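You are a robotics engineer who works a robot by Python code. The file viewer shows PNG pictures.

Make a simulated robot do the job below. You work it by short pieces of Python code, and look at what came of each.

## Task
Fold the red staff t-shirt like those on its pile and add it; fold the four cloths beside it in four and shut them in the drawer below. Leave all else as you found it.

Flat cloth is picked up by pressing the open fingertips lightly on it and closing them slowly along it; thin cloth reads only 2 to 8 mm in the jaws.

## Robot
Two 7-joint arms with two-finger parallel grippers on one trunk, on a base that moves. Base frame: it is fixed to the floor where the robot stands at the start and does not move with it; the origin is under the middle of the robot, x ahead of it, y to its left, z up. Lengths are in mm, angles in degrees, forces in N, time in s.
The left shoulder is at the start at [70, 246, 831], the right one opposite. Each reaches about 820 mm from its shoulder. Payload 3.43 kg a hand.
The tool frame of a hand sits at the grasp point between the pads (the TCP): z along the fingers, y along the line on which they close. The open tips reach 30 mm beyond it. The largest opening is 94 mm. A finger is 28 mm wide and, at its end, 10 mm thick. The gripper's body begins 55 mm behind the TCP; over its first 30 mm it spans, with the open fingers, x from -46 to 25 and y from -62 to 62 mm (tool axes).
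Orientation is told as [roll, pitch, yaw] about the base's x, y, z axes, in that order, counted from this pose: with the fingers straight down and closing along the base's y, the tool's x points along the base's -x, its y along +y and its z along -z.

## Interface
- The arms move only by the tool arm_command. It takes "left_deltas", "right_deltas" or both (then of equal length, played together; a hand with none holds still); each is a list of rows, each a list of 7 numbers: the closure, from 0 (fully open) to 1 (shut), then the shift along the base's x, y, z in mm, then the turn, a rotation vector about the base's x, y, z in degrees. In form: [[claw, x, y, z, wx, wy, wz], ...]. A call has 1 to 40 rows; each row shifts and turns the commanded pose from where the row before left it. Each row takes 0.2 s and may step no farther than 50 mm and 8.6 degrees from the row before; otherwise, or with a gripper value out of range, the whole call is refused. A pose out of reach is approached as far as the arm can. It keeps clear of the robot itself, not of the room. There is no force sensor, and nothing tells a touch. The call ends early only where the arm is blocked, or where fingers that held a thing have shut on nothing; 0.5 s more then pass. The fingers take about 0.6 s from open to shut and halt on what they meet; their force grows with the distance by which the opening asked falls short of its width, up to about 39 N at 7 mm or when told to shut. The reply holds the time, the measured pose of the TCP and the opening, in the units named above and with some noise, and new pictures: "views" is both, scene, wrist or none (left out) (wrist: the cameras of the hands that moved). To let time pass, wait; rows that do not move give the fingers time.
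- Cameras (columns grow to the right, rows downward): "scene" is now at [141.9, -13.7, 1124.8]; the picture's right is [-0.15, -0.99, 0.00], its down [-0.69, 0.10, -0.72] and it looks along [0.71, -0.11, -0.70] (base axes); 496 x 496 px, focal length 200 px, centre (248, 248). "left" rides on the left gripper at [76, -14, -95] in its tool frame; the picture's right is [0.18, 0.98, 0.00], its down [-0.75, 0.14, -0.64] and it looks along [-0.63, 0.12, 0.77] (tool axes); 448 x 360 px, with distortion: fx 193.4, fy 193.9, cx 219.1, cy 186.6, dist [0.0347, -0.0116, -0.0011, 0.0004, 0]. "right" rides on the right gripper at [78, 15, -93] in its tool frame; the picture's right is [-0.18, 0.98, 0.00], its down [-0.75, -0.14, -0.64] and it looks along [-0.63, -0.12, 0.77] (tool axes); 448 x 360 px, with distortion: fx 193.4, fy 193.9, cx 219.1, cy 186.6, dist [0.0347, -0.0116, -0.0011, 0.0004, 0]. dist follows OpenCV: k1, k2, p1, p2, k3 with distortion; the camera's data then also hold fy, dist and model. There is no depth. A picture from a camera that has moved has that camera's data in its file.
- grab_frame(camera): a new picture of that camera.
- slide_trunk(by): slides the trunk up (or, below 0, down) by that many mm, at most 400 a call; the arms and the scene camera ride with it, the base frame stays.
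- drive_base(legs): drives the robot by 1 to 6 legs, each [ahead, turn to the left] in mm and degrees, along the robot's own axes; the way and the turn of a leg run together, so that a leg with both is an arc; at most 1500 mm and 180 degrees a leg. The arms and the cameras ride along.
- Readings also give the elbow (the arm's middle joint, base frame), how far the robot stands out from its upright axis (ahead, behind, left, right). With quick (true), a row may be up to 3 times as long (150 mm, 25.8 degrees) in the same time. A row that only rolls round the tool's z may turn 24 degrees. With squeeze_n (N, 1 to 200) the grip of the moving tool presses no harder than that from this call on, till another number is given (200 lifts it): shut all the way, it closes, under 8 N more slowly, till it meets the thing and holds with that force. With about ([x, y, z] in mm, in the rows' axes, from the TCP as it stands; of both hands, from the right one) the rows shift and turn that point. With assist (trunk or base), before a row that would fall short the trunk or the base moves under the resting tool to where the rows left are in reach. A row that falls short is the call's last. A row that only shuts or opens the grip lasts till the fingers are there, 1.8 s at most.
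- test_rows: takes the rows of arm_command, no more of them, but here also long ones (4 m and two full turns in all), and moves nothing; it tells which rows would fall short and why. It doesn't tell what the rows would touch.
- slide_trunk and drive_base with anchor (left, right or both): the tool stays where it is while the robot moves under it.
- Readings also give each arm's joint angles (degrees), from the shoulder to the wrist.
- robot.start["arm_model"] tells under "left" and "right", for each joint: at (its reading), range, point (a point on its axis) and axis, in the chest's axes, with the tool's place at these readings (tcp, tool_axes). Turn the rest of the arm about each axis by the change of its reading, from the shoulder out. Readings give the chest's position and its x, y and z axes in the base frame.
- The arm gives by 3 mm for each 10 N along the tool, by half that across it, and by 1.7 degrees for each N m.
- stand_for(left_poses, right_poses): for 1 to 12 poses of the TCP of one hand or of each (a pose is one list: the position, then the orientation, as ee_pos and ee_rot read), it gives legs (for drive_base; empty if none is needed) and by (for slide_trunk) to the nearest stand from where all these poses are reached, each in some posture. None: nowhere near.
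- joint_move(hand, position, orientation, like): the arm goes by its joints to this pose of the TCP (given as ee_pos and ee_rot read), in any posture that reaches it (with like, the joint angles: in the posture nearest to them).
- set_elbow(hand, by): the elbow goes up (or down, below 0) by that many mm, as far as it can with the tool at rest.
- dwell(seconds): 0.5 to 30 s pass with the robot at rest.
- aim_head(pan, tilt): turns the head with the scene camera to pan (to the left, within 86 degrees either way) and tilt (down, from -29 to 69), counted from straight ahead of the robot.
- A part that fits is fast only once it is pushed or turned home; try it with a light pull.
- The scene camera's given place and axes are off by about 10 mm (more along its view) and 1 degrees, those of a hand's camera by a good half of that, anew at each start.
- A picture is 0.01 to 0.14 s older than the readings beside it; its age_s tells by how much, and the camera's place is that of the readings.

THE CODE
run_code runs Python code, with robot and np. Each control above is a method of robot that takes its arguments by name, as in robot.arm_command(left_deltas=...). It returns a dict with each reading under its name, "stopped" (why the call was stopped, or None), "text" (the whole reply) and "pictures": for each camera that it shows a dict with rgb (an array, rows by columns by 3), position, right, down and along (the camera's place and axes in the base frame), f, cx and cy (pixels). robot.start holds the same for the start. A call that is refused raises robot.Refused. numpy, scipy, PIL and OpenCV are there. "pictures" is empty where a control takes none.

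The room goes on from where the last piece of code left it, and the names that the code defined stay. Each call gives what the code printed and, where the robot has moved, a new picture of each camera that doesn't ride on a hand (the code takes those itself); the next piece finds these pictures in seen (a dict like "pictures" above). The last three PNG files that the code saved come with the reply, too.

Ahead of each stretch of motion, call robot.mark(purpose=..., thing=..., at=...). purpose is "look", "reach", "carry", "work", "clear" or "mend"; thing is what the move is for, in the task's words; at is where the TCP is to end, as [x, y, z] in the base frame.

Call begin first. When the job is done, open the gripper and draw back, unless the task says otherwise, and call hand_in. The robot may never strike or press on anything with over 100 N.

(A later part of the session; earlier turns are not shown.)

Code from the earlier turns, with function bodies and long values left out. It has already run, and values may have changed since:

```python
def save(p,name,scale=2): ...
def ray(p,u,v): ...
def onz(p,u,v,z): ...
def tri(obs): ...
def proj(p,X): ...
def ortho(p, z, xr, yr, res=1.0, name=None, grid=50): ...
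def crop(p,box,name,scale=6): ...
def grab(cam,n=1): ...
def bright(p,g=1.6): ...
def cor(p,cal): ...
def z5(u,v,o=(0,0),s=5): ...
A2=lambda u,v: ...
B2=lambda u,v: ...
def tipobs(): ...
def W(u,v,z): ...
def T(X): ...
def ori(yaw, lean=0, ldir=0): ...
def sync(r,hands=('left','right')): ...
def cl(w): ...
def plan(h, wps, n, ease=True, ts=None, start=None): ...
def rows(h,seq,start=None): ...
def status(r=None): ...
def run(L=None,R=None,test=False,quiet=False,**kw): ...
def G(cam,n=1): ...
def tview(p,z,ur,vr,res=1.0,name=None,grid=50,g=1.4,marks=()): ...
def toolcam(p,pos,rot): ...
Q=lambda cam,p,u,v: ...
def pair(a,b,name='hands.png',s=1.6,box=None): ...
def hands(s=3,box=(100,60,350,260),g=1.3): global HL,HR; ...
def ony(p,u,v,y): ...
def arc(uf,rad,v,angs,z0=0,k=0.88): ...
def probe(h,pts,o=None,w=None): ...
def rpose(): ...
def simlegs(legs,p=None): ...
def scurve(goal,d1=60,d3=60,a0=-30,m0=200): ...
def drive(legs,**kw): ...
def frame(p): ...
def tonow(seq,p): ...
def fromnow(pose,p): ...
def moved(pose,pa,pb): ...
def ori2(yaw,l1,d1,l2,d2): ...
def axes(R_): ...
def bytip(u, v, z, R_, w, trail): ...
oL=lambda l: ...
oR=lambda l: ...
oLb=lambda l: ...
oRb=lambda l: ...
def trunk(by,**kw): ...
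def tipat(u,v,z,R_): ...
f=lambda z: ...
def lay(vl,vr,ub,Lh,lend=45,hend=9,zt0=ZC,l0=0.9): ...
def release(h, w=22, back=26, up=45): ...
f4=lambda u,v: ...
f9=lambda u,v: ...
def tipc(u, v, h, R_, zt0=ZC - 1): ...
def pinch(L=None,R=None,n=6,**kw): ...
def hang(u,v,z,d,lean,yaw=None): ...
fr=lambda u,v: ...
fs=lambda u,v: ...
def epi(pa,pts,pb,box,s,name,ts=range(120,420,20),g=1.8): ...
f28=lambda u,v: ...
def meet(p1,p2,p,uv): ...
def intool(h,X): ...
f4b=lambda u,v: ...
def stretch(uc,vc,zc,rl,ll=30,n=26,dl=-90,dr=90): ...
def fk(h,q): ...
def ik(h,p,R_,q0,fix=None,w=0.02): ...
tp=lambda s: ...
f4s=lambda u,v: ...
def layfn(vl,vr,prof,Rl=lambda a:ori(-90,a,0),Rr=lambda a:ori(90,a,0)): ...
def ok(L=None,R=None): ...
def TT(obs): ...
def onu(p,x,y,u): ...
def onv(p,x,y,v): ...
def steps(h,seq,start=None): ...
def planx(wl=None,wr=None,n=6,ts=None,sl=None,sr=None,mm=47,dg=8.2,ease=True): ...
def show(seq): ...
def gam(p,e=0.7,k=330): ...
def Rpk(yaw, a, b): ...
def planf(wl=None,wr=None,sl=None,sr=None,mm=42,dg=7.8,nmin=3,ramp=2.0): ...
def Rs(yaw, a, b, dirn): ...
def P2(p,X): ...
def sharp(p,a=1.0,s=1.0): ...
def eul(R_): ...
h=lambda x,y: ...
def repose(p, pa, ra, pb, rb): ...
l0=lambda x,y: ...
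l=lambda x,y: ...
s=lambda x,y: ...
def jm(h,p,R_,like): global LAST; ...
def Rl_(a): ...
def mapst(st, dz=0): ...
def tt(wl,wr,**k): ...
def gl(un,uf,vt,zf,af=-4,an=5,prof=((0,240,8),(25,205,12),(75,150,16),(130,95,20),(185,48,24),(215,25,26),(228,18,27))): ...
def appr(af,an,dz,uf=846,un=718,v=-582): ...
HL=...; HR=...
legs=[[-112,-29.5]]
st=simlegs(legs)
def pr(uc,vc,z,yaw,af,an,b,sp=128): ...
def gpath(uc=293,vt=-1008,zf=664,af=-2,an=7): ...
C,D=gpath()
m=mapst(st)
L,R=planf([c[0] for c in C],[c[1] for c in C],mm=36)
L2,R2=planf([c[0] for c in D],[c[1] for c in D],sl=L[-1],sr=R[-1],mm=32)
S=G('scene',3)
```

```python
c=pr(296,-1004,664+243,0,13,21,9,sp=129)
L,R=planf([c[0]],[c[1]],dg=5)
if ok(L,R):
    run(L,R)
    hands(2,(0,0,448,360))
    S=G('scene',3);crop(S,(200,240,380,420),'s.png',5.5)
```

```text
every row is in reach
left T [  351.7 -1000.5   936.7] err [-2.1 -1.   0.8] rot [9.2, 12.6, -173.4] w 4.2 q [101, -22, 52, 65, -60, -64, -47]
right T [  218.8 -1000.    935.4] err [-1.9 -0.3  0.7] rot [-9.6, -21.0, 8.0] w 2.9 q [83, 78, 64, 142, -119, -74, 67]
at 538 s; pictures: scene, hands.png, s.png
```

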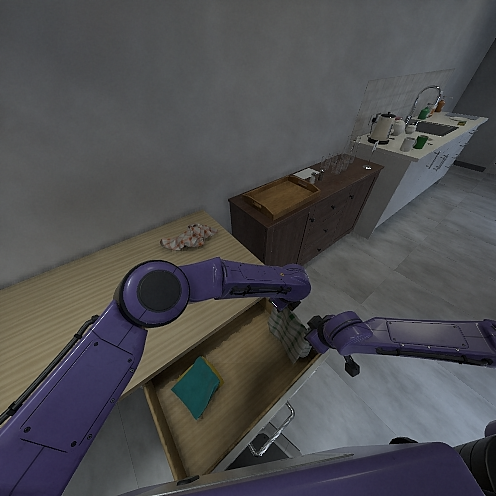

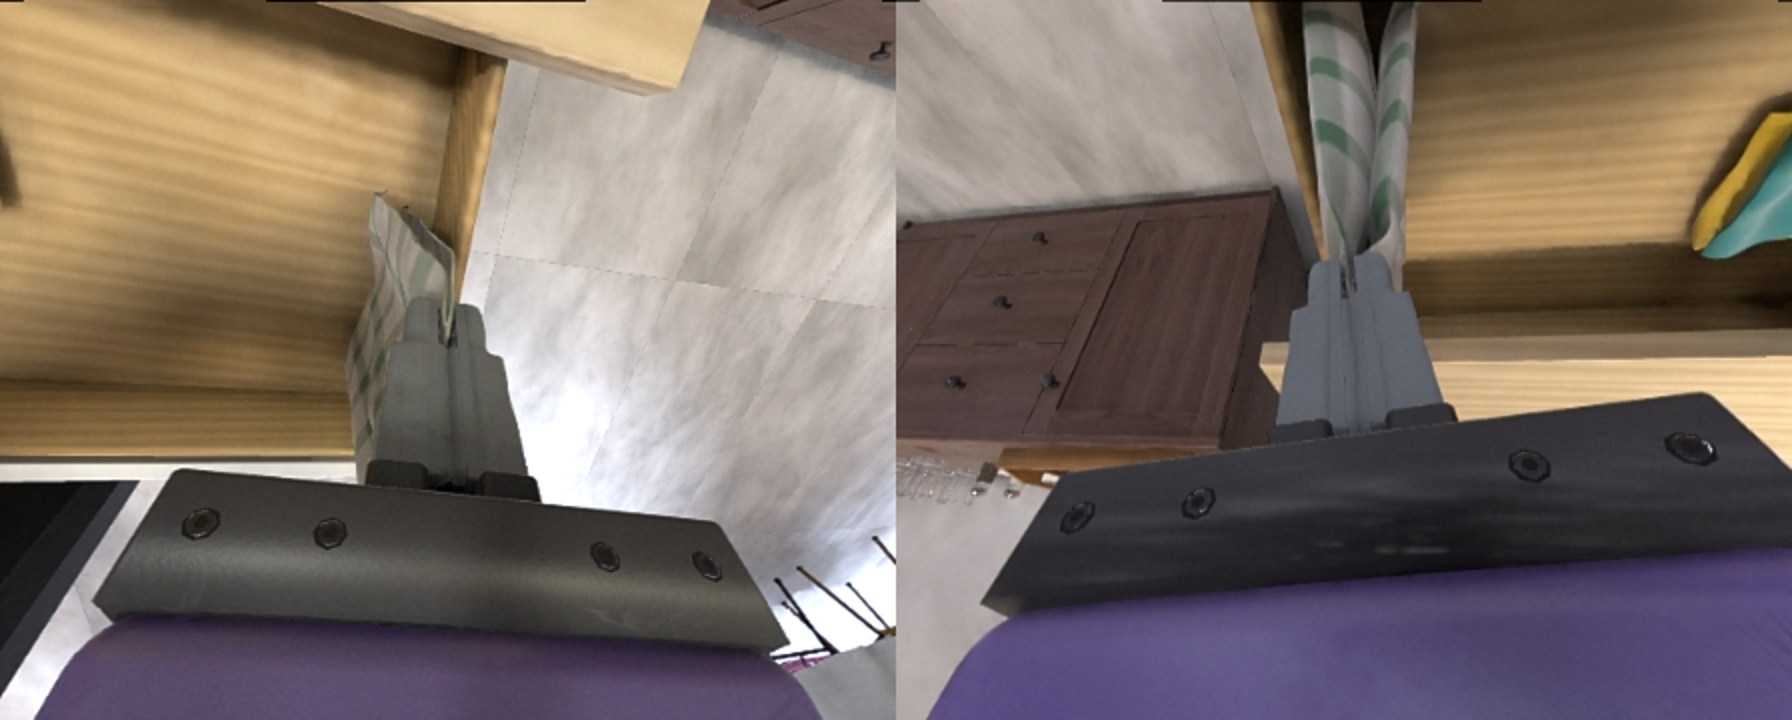

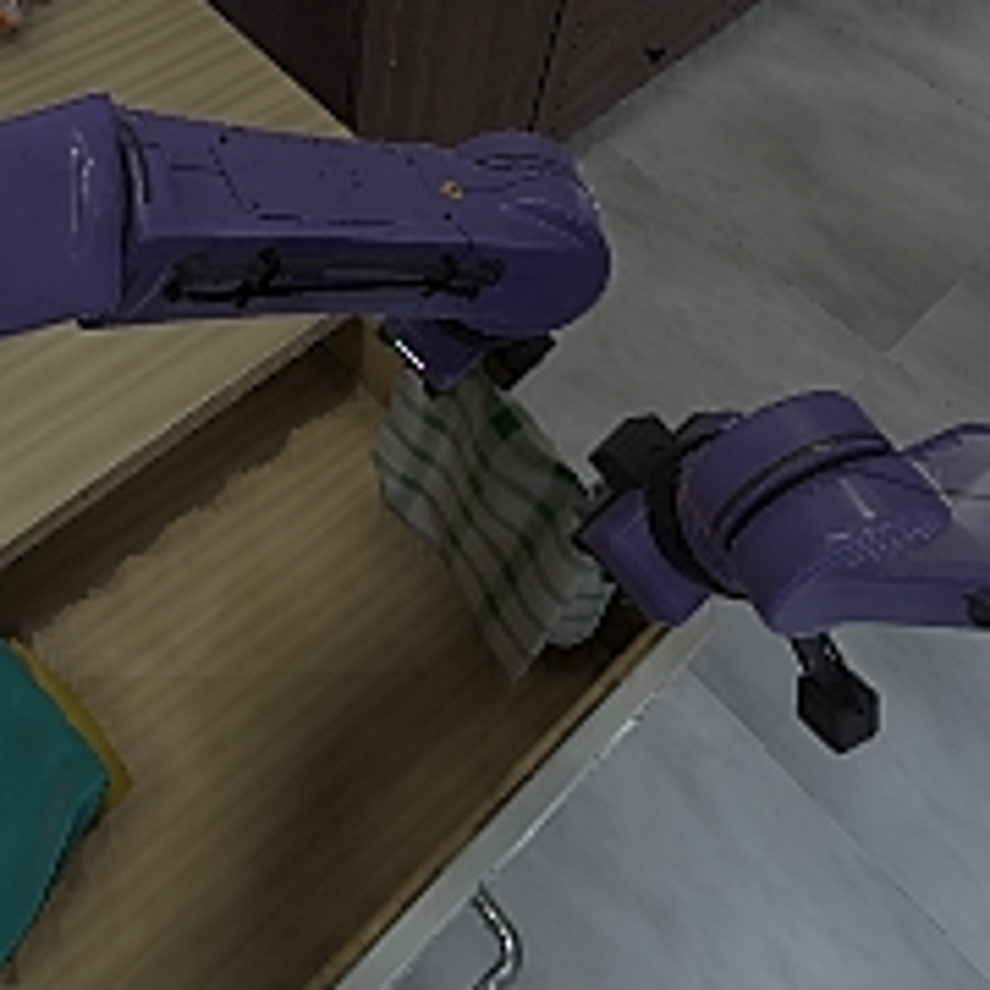

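```python
prof=((-18,238,13,21,9),(-12,226,13,21,10),(20,218,13,21,11),(65,188,13,21,13),(115,138,12,20,16),(165,87,7,15,19),(205,48,2,10,22),(226,28,-1,8,24),(236,19,-2,7,25))
D=[pr(295,-1004+s,664+h,0,af,an,b,sp=129) for s,h,af,an,b in prof]
L,R=planf([c[0] for c in D[:7]],[c[1] for c in D[:7]],mm=28)
if ok(L,R):
    run(L,R)
    hands(2,(0,0,448,360))
    S=G('scene',3);crop(S,(170,270,350,450),'s.png',5.5)
```

```text
every row is in reach
left T [ 356.2 -788.6  740.5] err [-2.2 -0.8  0.7] rot [21.9, 2.1, -174.8] w 4.2 q [79, 13, 40, 97, -138, -35, -14]
right T [ 223.2 -788.4  740.5] err [-2.1 -0.5  1.1] rot [-22.3, -9.6, 8.2] w 2.9 q [47, 16, 64, 103, -122, -110, 113]
at 541 s; pictures: scene, hands.png, s.png
```

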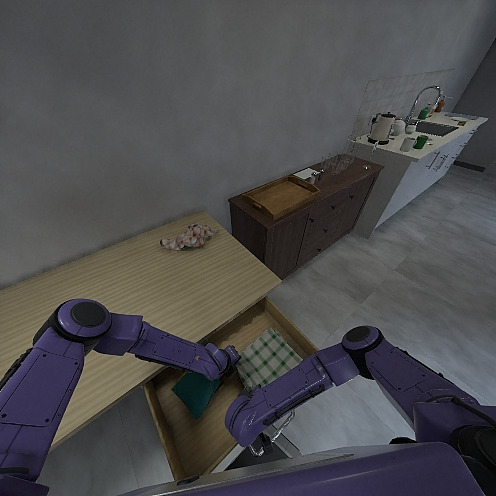

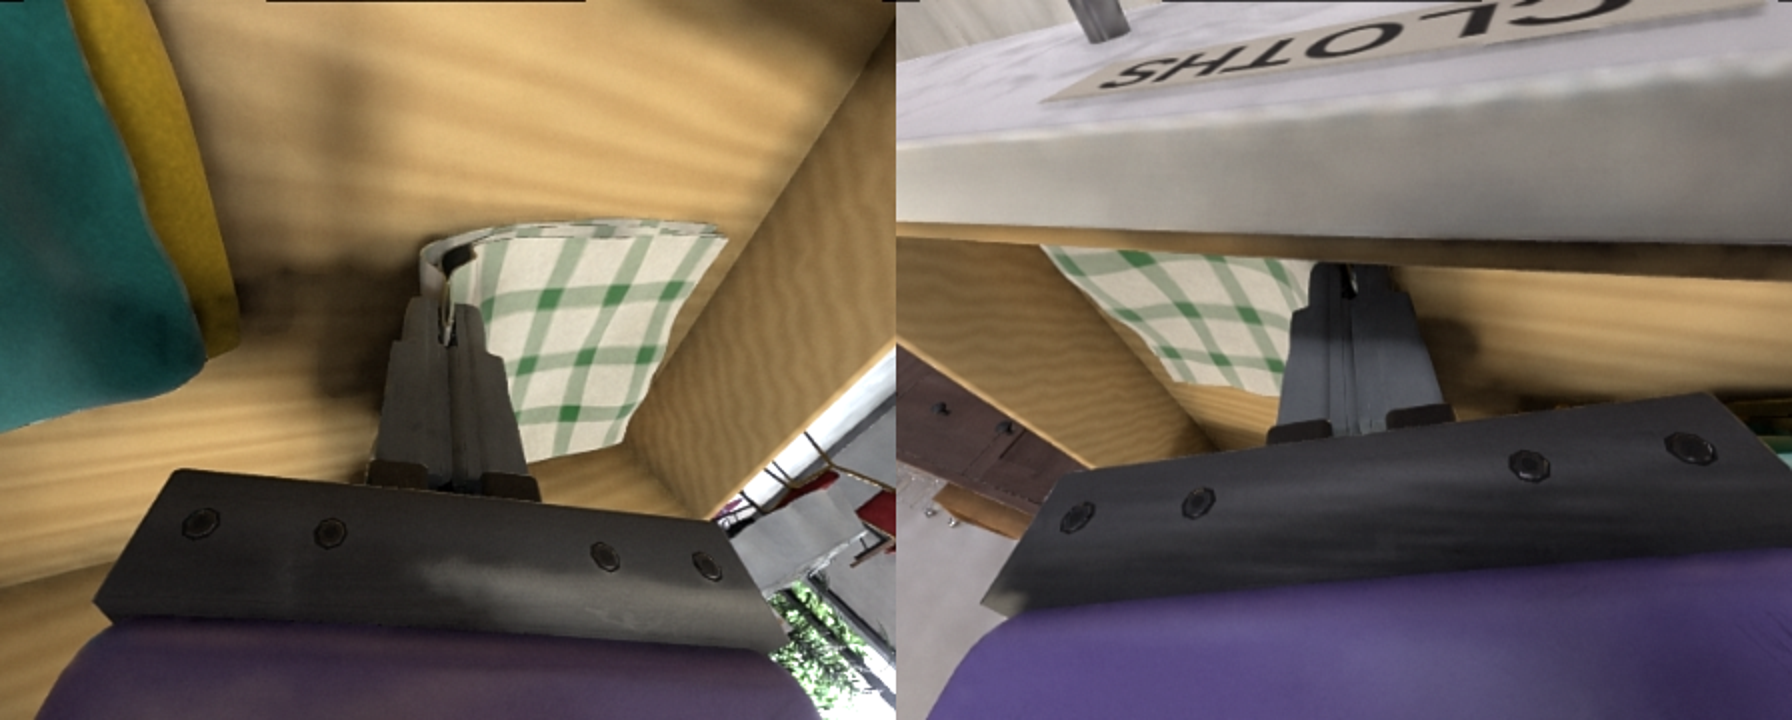

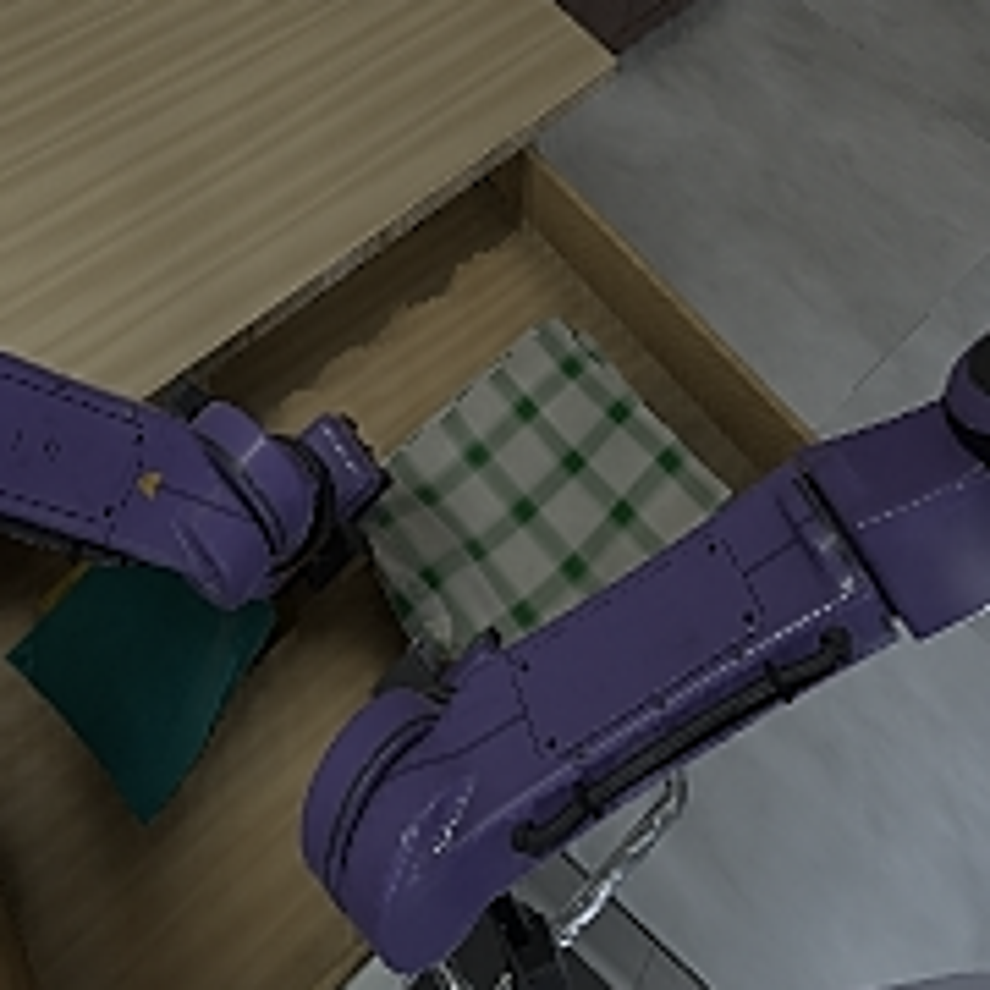

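```python
print(T(HR['position']))
for (x,y) in (((1340-896)/2,104/2),((1340-896)/2,233/2),((1340-896)/2,262/2)):
    print([np.round(onz(HR,x,y,z),1) for z in (767,755)])
for d in D[6:]:
    p,R_=d[1];M=axes(R_);print(T(p+M@np.array([78,15,-93])).round(0), [T(p+M@np.array([25,y,z])).round(0) for y in (62,) for z in (-55,-85)])
    p,R_=d[0];M=axes(R_);print('  far',T(p+M@np.array([76,-14,-95])).round(0),[T(p+M@np.array([x,-62,-55])).round(0) for x in (25,-46)])
print(TT([(S,170+275/5.5,270+620/5.5),(HL,200/2,372/2)]))
```

```text
[ 140.33914039 -752.83284916  813.36929813]
[array([ 215. , -757.2,  767. ]), array([ 219.2, -761.7,  755. ])]
[array([ 230.8, -758.8,  767. ]), array([ 239.1, -763.8,  755. ])]
[array([ 235.9, -759.3,  767. ]), array([ 245.4, -764.5,  755. ])]
[ 132. -745.  806.] [array([ 191., -712.,  762.]), array([ 186., -701.,  790.])]
  far [ 431. -738.  825.] [array([ 382., -709.,  768.]), array([ 311., -710.,  766.])]
[ 136. -719.  787.] [array([ 194., -689.,  740.]), array([ 190., -676.,  768.])]
  far [ 438. -715.  799.] [array([ 386., -687.,  744.]), array([ 315., -686.,  745.])]
[ 138. -707.  779.] [array([ 195., -677.,  730.]), array([ 192., -665.,  757.])]
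  far [ 440. -704.  788.] [array([ 387., -676.,  733.]), array([ 316., -675.,  735.])]
(array([ 339.3, -716.1,  701.3]), ([0.5, 0.5],))
at 541 s; pictures: none, as the robot has not moved
```

```python
print(T(HL['position']))
E=[pr(295,-1004+s,664+h,0,af,an,b,sp=129) for s,h,af,an,b in ((222,30,1.5,9,24),(233,19,1,8,26))]
L,R=planf([c[0] for c in E],[c[1] for c in E],mm=20)
if ok(L,R):
    run(L,R)
    hands(2,(0,0,448,360))
    wl=release('left',20,22,55);wr=release('right',20,22,55)
    for w in wl+wr: print(T(w[0]).round(0))
```

```text
[ 433.6658463  -736.65245898  825.16634177]
every row is in reach
left T [ 356.9 -757.9  710.8] err [-2.  -0.1  0.8] rot [26.1, 0.7, -174.8] w 4.2 q [71, 22, 43, 96, -154, -31, -12]
right T [ 224.4 -758.2  710.7] err [-1.9 -0.3  1. ] rot [-26.0, -7.3, 8.3] w 2.9 q [42, 7, 63, 91, -120, -112, 114]
[ 359. -764.  714.]
[ 358. -744.  715.]
[ 358. -729.  769.]
[ 226. -765.  713.]
[ 220. -745.  714.]
[ 215. -730.  768.]
at 543 s; pictures: scene, hands.png
```

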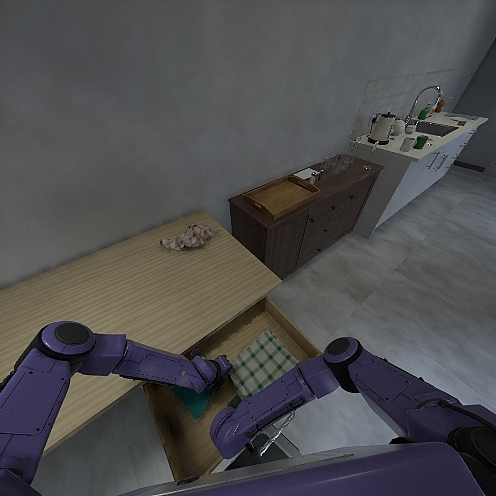

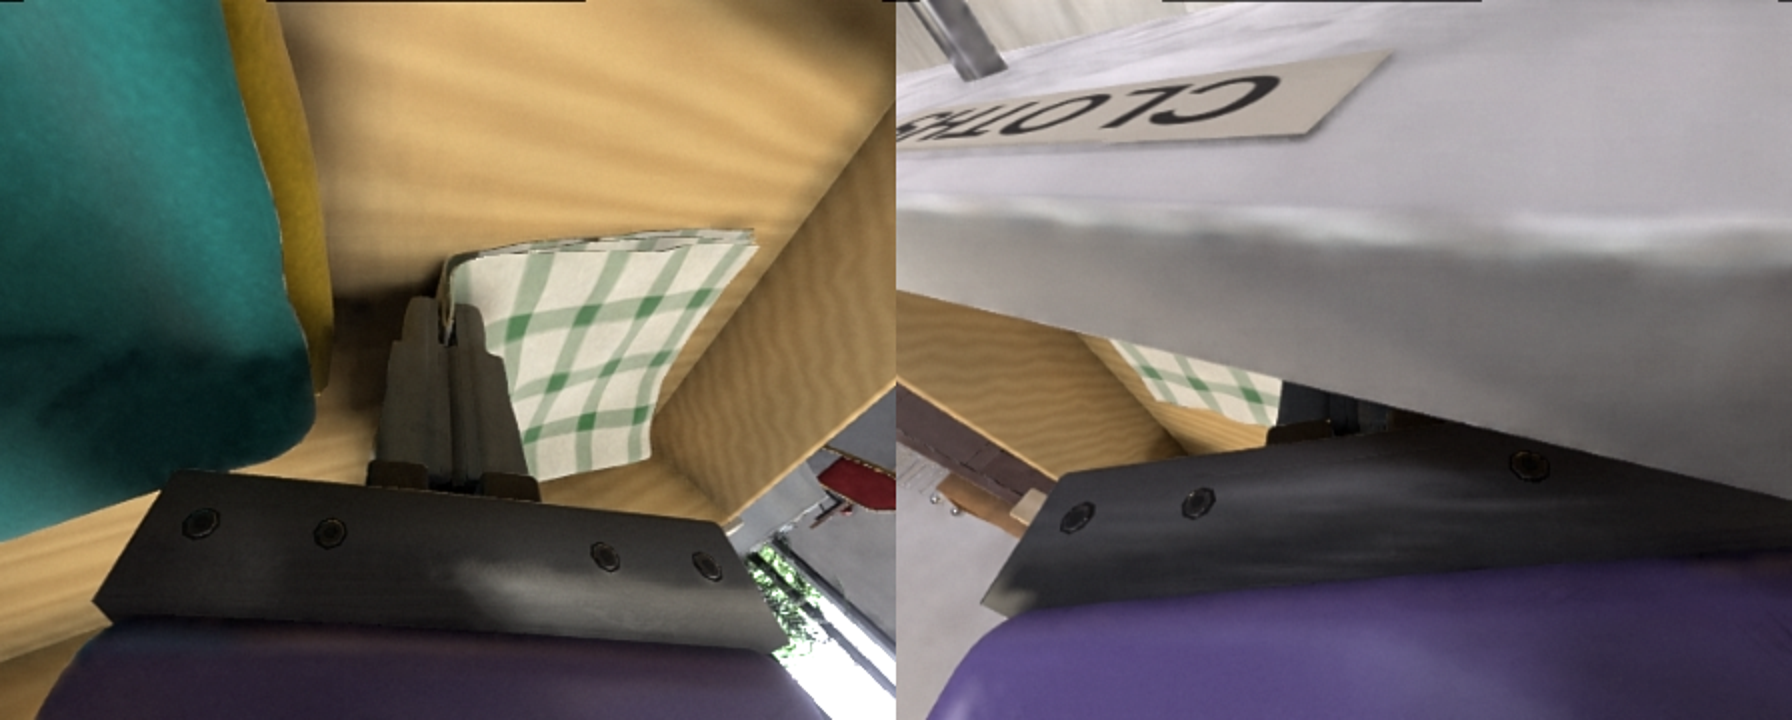

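```python
def fixu(ws,u): 
    o=[]
    for w in ws:
        t=T(w[0]);o.append((W(u,t[1],t[2]),)+tuple(w[1:]))
    return o
wl=fixu(wl,358);wr=fixu(wr,227)
L=plan('left',wl,9,ts=[3,6,9]);R=plan('right',wr,9,ts=[3,6,9])
L2,R2=planf([(W(385,-700,850),ori2(-172,18,-90,10,0)),(W(440,-670,960),ori(-150,25,-15),cl(40))],[(W(240,-735,850),ori2(5,16,-90,12,0)),(W(300,-790,960),ori(15,20,-15),cl(40))],sl=L[-1],sr=R[-1])
if ok(L+L2,R+R2):
    robot.mark(purpose='clear',thing='green checked cloth',at=[float(x) for x in L2[-1][0]])
    run(L+L2,R+R2)
    hands(2,(0,0,448,360))
    S=G('scene',3);tview(S,670,(100,600),(-1100,-480),0.62,'t.png',g=1.7)
```

```text
every row is in reach
left T [ 437.9 -670.4  960.8] err [-2.1 -0.4  0.8] rot [18.4, 17.4, -142.7] w 38.4 q [116, 39, 41, 137, -105, -76, 7]
right T [ 298.3 -790.4  961. ] err [-1.7 -0.4  1. ] rot [-10.1, -17.3, 21.2] w 41.0 q [59, 29, 92, 131, -100, -117, 92]
at 547 s; pictures: scene, hands.png, t.png
```

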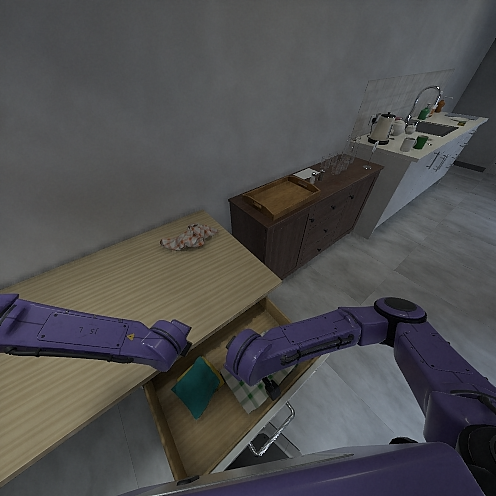

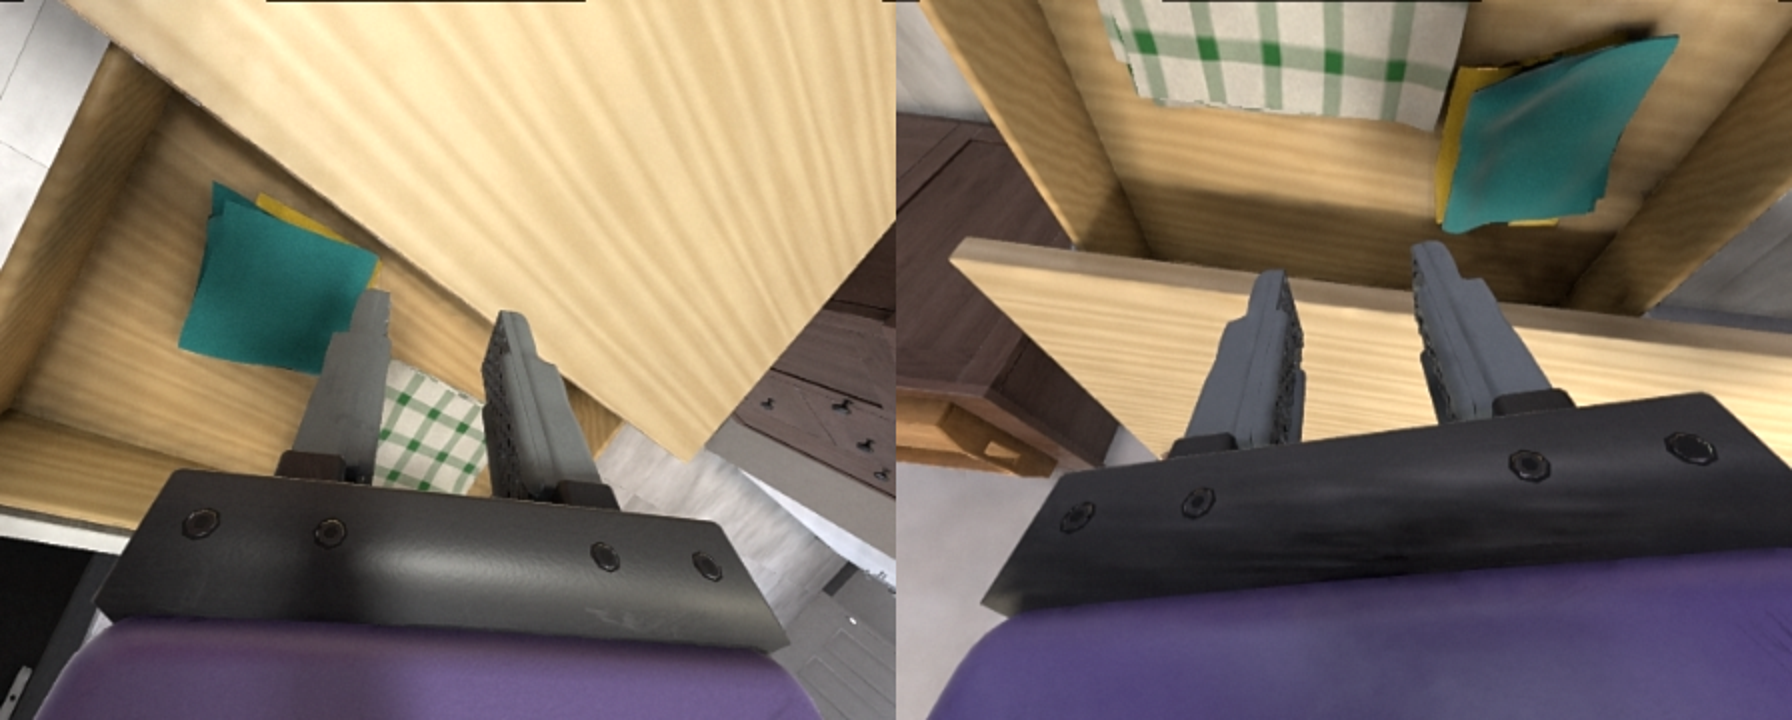

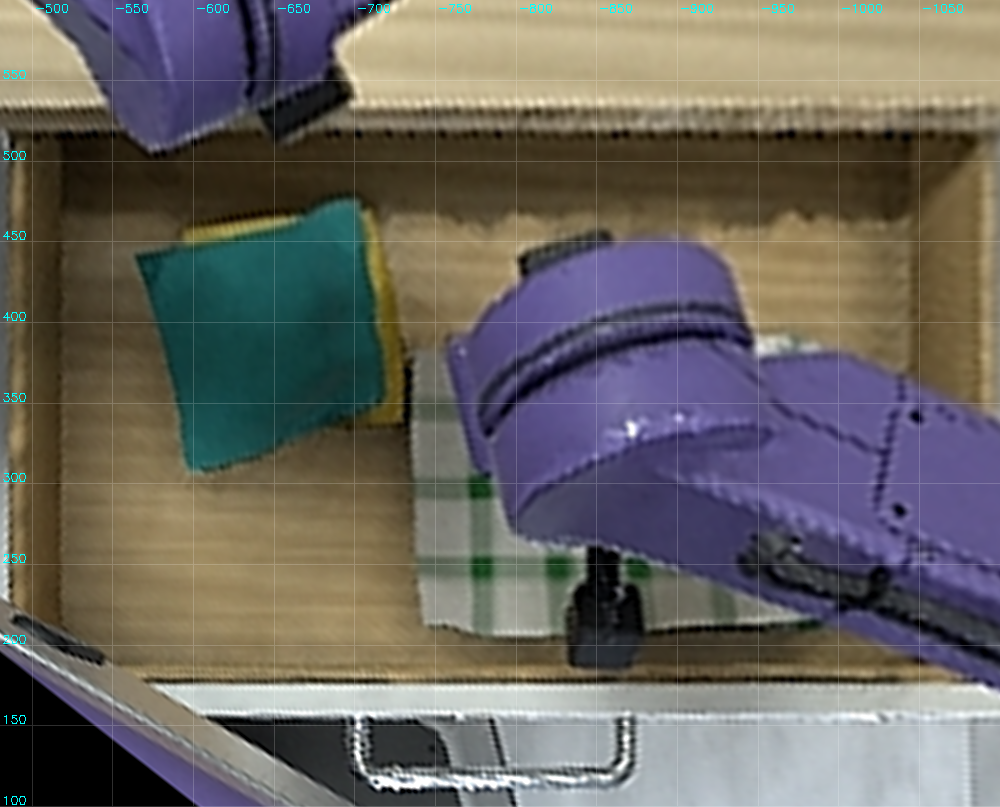

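```python
status();print(rpose())
legs=[[106,29.2]];print(simlegs(legs))
robot.mark(purpose='reach',thing='orange checked cloth',at=[float(x) for x in W(925,-1000,860)])
drive(legs)
S=G('scene',4)
crop(bright(S,1.6),(240,215,330,275),'s.png',11)
tview(S,670,(150,560),(-1100,-480),0.62,'t.png',g=1.7)
```

```text
left T [ 437.9 -670.4  960.8] err [-2.1 -0.4  0.8] rot [18.4, 17.4, -142.7] w 38.4 q [116, 39, 41, 137, -105, -76, 7]
right T [ 298.3 -790.4  961. ] err [-1.7 -0.4  1. ] rot [-10.1, -17.3, 21.2] w 41.0 q [59, 29, 92, 131, -100, -117, 92]
[  18.60942558 -618.7675325   -29.9       ]
[ 119.74961977 -646.43635864   -0.7       ]
None robot [ 119.1 -644.6   -0.4]
left T [ 512.2 -484.8  960.5] err [0. 0. 0.] rot [18.3, 17.3, -113.3] w 38.4 q [116, 39, 41, 137, -104, -76, 7]
right T [ 449.5 -658.1  960.7] err [0. 0. 0.] rot [-10.1, -17.2, 50.6] w 41.0 q [59, 29, 92, 131, -100, -117, 92]
at 549 s; pictures: scene, s.png, t.png
```

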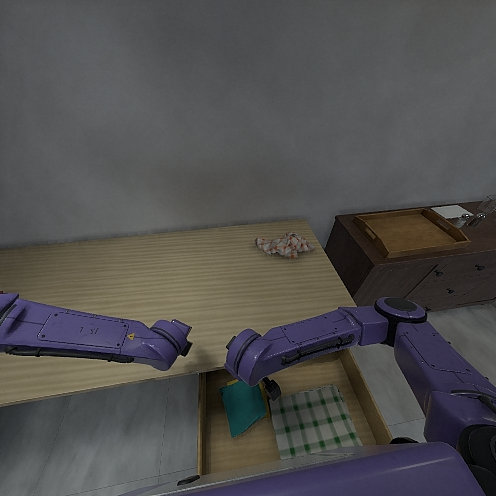

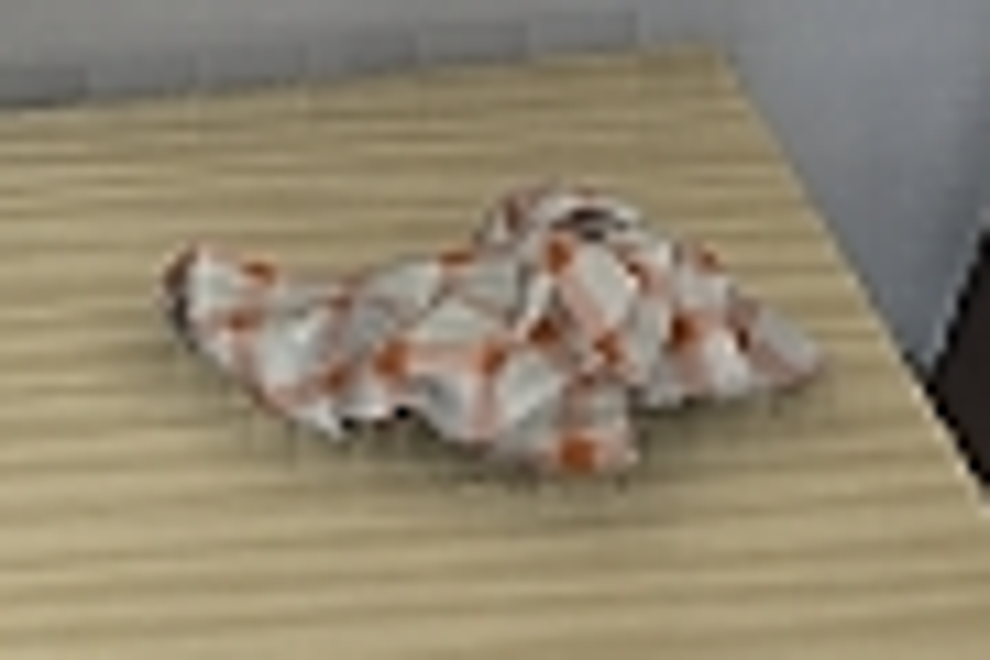

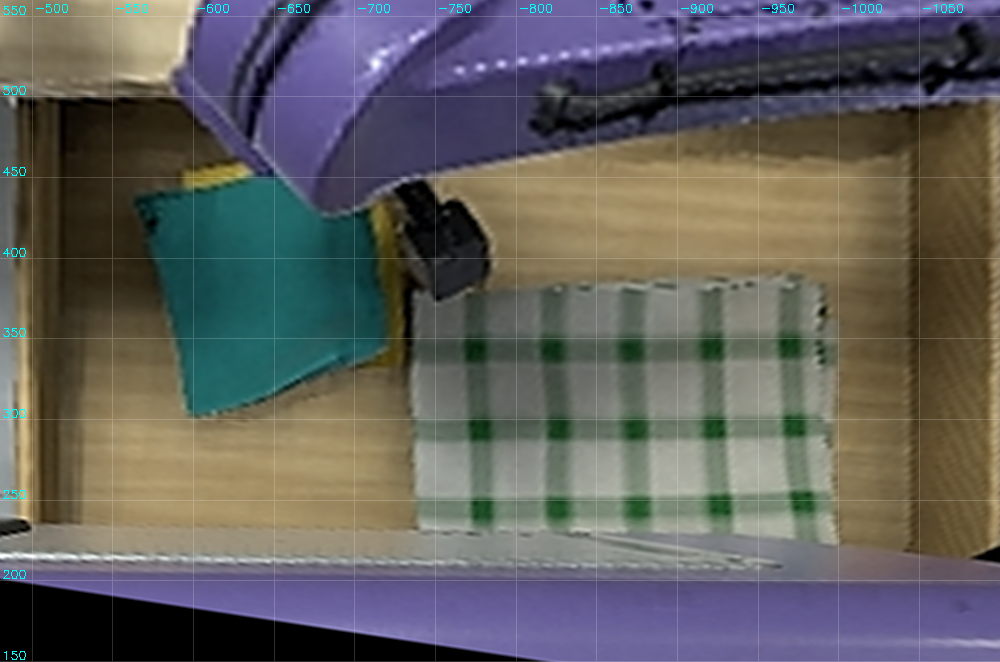

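```python
Rr=ori(165,52,-5);Rl=ori(-130,50,-40)
wr=[(W(650,-830,990),ori(105,40,0),cl(40)),tipat(865,-965,935,Rr)+(cl(40),)]
wl=[(W(620,-520,975),ori(-122,38,-15),cl(40)),tipat(770,-680,945,Rl)+(cl(40),)]
L,R=planf(wl,wr)
print(len(L))
if ok(L,R):
    run(L,R)
    HL=G('left',3);HR=G('right',3)
    crop(bright(HR,1.1),(60,0,400,230),'r.png',4)
    crop(bright(HL,1.1),(120,0,448,260),'l.png',4)
```

```text
19
every row is in reach
left T [ 751.2 -666.2  965. ] err [-1.1 -1.   0.7] rot [50.1, 0.2, -125.5] w 38.4 q [95, 18, 55, 83, -133, -22, -13]
right T [ 840.8 -963.3  954.5] err [-0.6 -0.4  1. ] rot [-12.4, 50.9, 163.4] w 41.0 q [76, 44, 81, 73, -136, -40, -90]
at 553 s; pictures: scene, r.png, l.png
```

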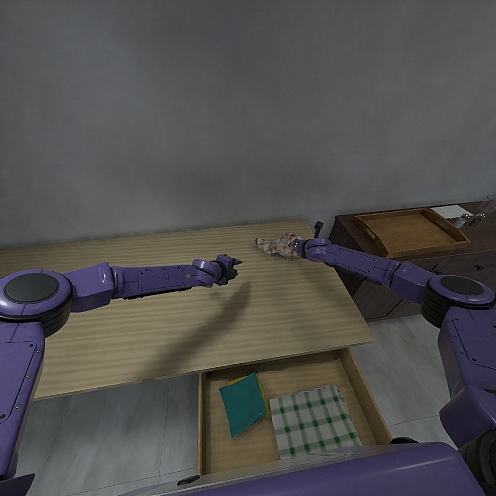

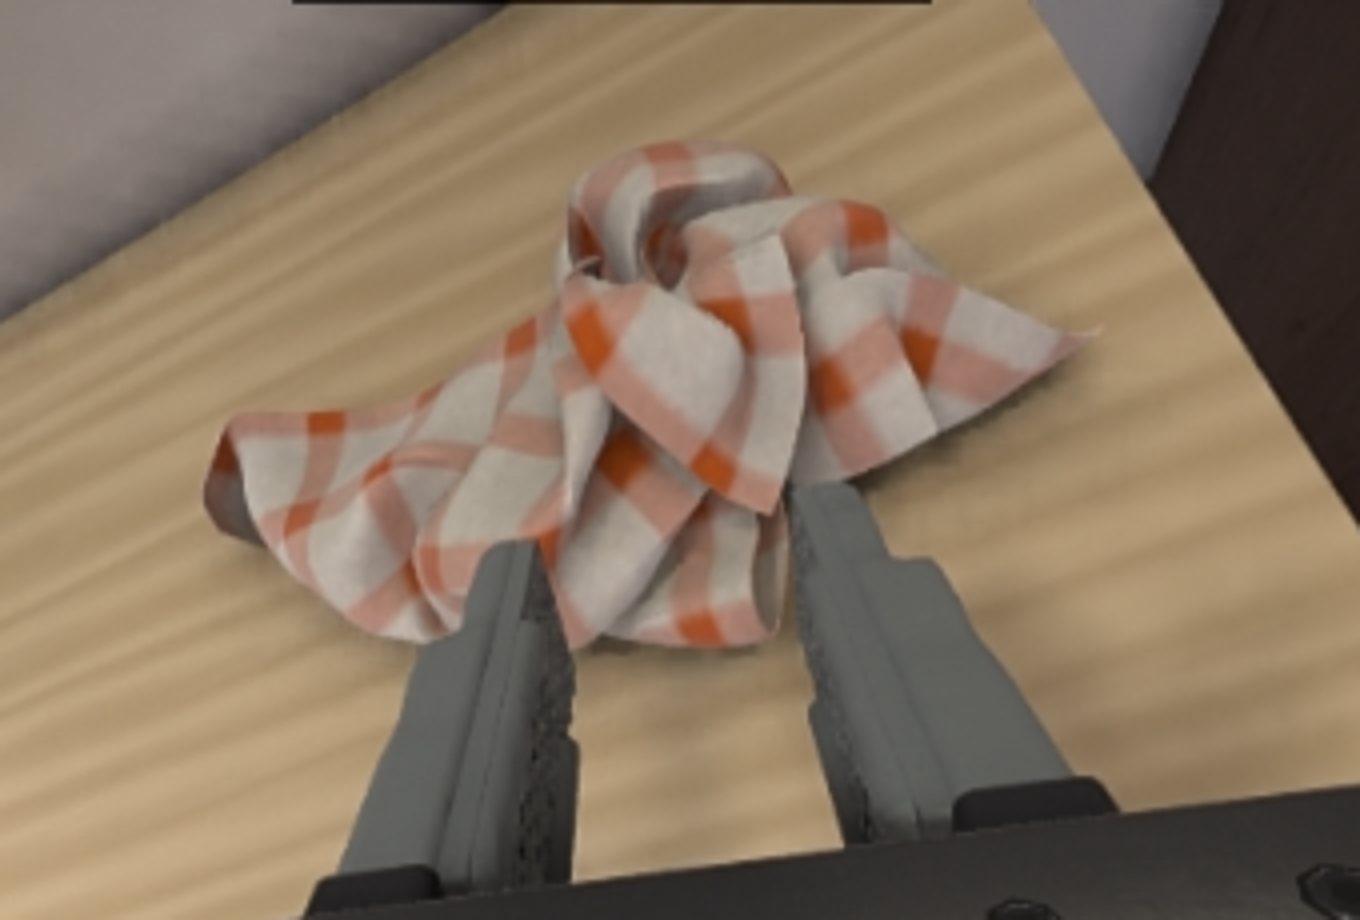

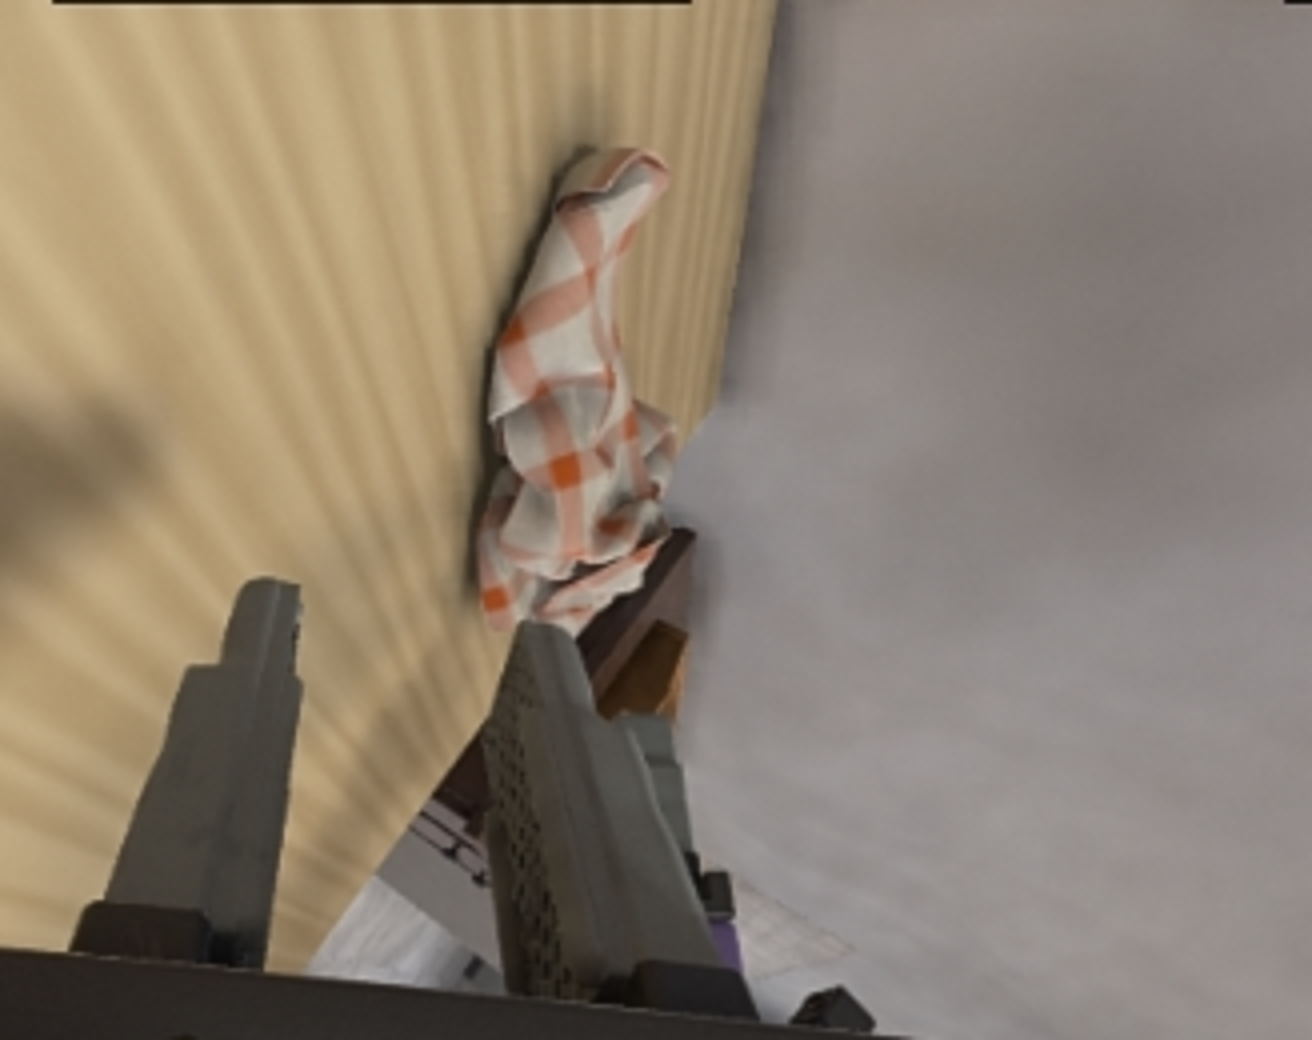

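```python
r=lambda x,y:(HR,60+x/4,y/4); l=lambda x,y:(HL,120+x/4,y/4)
print('A',TT([r(772,513),l(541,613)]))
print('sq near',TT([r(700,630),l(495,600)]))
print('left tip',TT([r(235,415),l(665,165)]))
S=G('scene',4)
crop(bright(HR,1.1),(185,35,345,175),'r.png',8)
crop(bright(HL,1.1),(230,95,310,170),'l.png',13)
for z in (810,830,850): print(z,T(onz(HR,60+1102/4,330/4,z)).round(0),T(onz(HR,60+772/4,513/4,z)).round(0))
```

```text
A (array([ 915.1, -992.4,  842.1]), ([1.7, 1.7],))
sq near (array([ 895.6, -958.9,  826.3]), ([1.6, 1.6],))
left tip (array([1052. , -815.5,  833.3]), ([1.5, 1.5],))
810 [  944. -1107.   810.] [ 933. -994.  810.]
830 [  933. -1097.   830.] [ 923. -993.  830.]
850 [  922. -1087.   850.] [ 913. -992.  850.]
at 553 s; pictures: r.png, l.png
```

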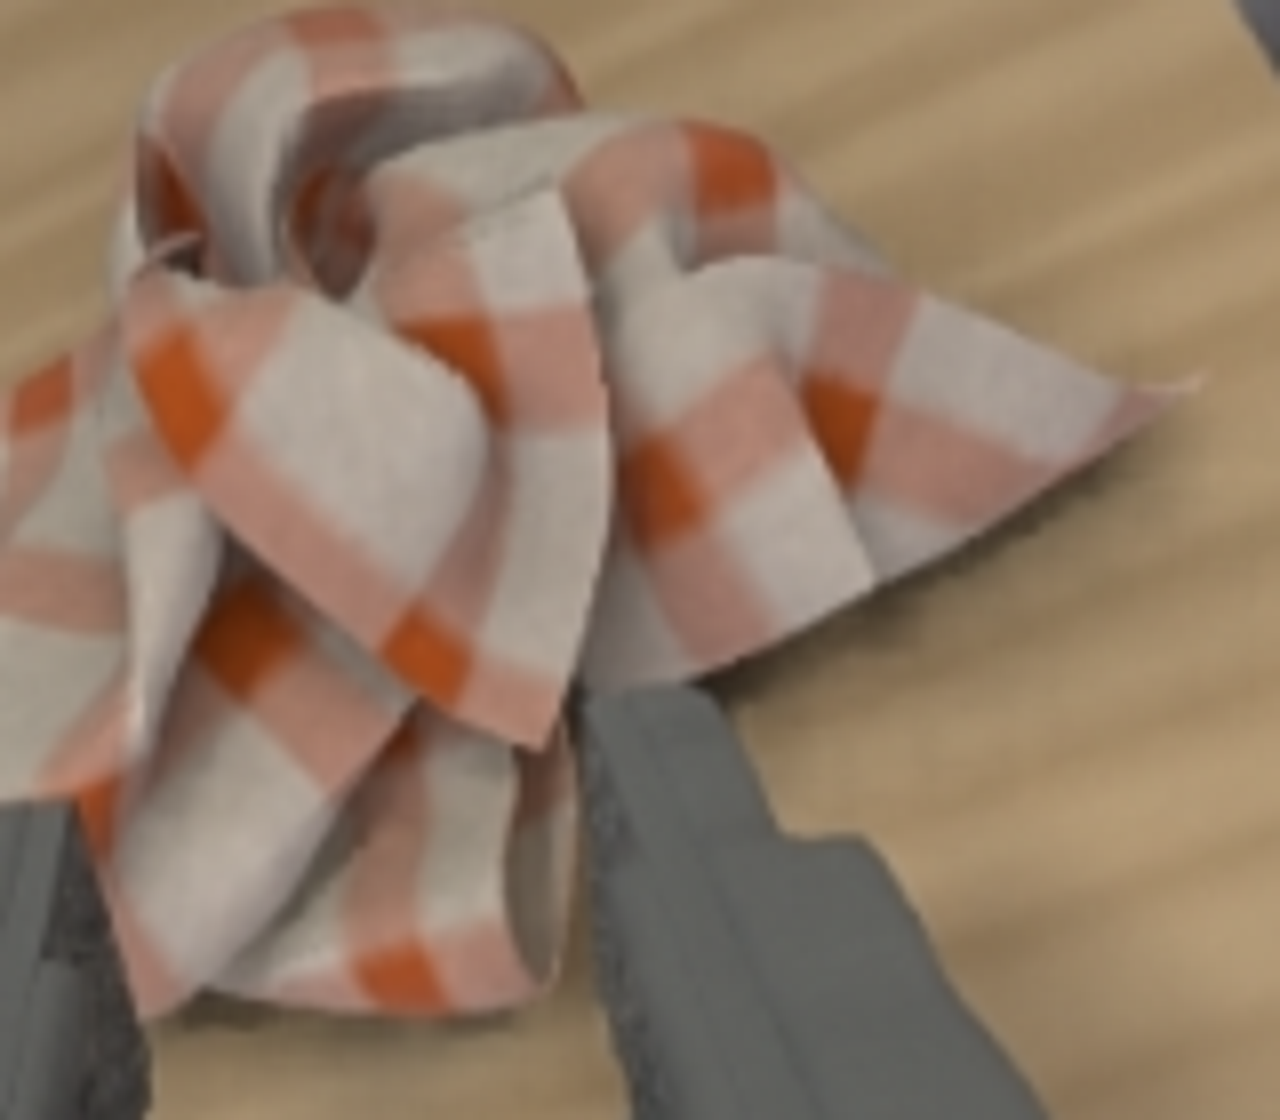

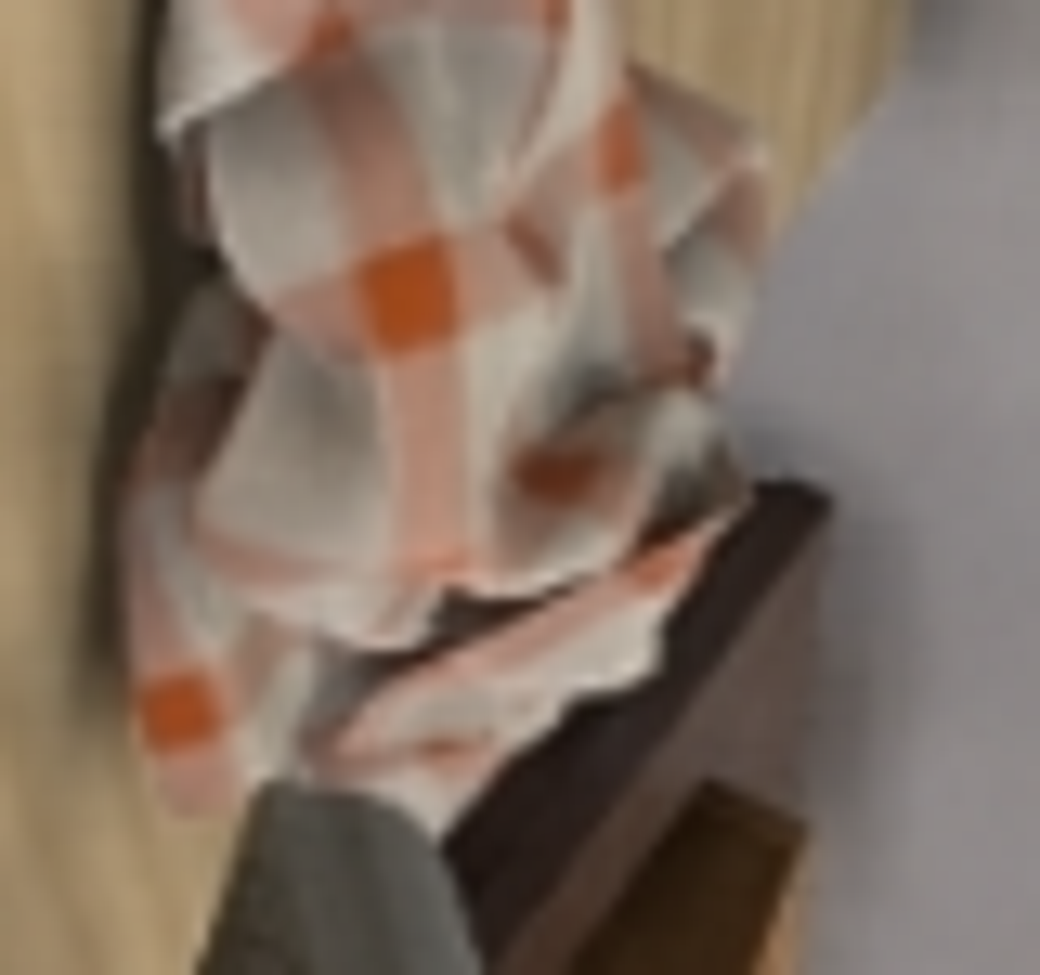

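```python
r=lambda x,y:(HR,185+x/8,35+y/8); l=lambda x,y:(HL,230+x/13,95+y/13); s=lambda x,y:(S,240+x/11,215+y/11)
print('sq2',TT([r(178,395),l(655,570),s(555,255)]))
print('sq1',TT([r(428,655),s(608,350)]),TT([r(428,655),l(360,725),s(608,350)]))
print('A',TT([r(540,750),s(635,390)]),TT([r(540,750),l(310,760)]))
print('sq3',TT([r(460,360),s(637,272)]))
print('stripe at right edge',TT([r(603,370),l(480,752)]))
print('under sq',TT([r(250,635),s(543,332)]))
print('near sq',TT([r(400,980),s(575,452),l(180,712)]))
print('under tip',TT([r(150,1015),l(195,520)]))
print('C sq',TT([r(660,490),s(683,325)]))
print('C',TT([r(875,585),s(750,385)]))
print('loop',TT([r(530,985),l(200,815)]))
```

```text
sq2 (array([ 962.5, -963.6,  883.7]), ([3.1, 2.4, 1.6],))
sq1 (array([ 929.1, -982.1,  855.4]), ([2.2, 2.2],)) (array([ 926. , -982.7,  851.7]), ([6.6, 9.3, 3.2],))
A (array([ 915.7, -992.7,  840.9]), ([1.8, 1.8],)) (array([ 914.1, -992. ,  840.1]), ([3.2, 3.2],))
sq3 (array([ 950.2, -998.6,  881.5]), ([2.0, 2.0],))
stripe at right edge (array([  946.3, -1017.7,   861.6]), ([8.2, 8.2],))
under sq (array([ 946.2, -958.1,  853.8]), ([1.7, 1.7],))
near sq (array([ 895.8, -960.3,  825.8]), ([2.4, 2.0, 0.9],))
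under tip (array([ 909.3, -916.7,  826. ]), ([0.3, 0.3],))
C sq (array([  936.7, -1019.7,   857.2]), ([1.6, 1.6],))
C (array([  924.7, -1050.8,   826.1]), ([3.9, 3.9],))
loop (array([ 885.8, -977.5,  833.2]), ([0.1, 0.1],))
at 553 s; pictures: none, as the robot has not moved
```

```python
Ra=ori(180,60,0);ax=T(axes(Ra)[:,2]);print(ax)
tipA=np.array([932,-991,843.])
pre=tipA-50*ax
wr=[tipat(pre[0],pre[1],pre[2]+70,Ra)+(cl(34),)]
_,R=planf(None,wr)
_,R2=planf(None,[tipat(tipA[0]+4,tipA[1],tipA[2]+70,Ra)],sr=R[-1])
if ok(None,R+R2):
    robot.mark(purpose='reach',thing='orange checked cloth',at=[float(x) for x in tipat(*tipA,Ra)[0]])
    run(None,R);trunk(-70)
    HL=G('left',3);HR=G('right',3);S=G('scene',3)
    crop(bright(HR,1.1),(140,20,320,190),'r.png',6.5)
    crop(bright(HL,1.1),(180,40,340,200),'l.png',6.5)
```

```text
[ 0.8660254 -0.        -0.5      ]
every row is in reach
left T [ 751.4 -666.   964.8] err [-1.  -0.8  0.5] rot [50.1, 0.2, -125.4] w 38.4 q [95, 18, 56, 83, -133, -22, -13]
right T [ 862.4 -991.   952.7] err [-0.3 -0.  -0.3] rot [0.3, 59.8, -175.3] w 35.2 q [75, 44, 80, 65, -153, -24, -97]
None [169.0, -635.6, 1179.3]
left T [ 751.5 -666.1  895.3] err [0. 0. 0.] rot [50.1, 0.3, -125.5] w 38.4 q [95, 18, 56, 83, -133, -22, -14]
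right T [ 862.  -991.5  883.7] err [0. 0. 0.] rot [0.1, 59.9, -175.5] w 35.2 q [74, 45, 81, 66, -152, -24, -98]
at 556 s; pictures: scene, r.png, l.png
```

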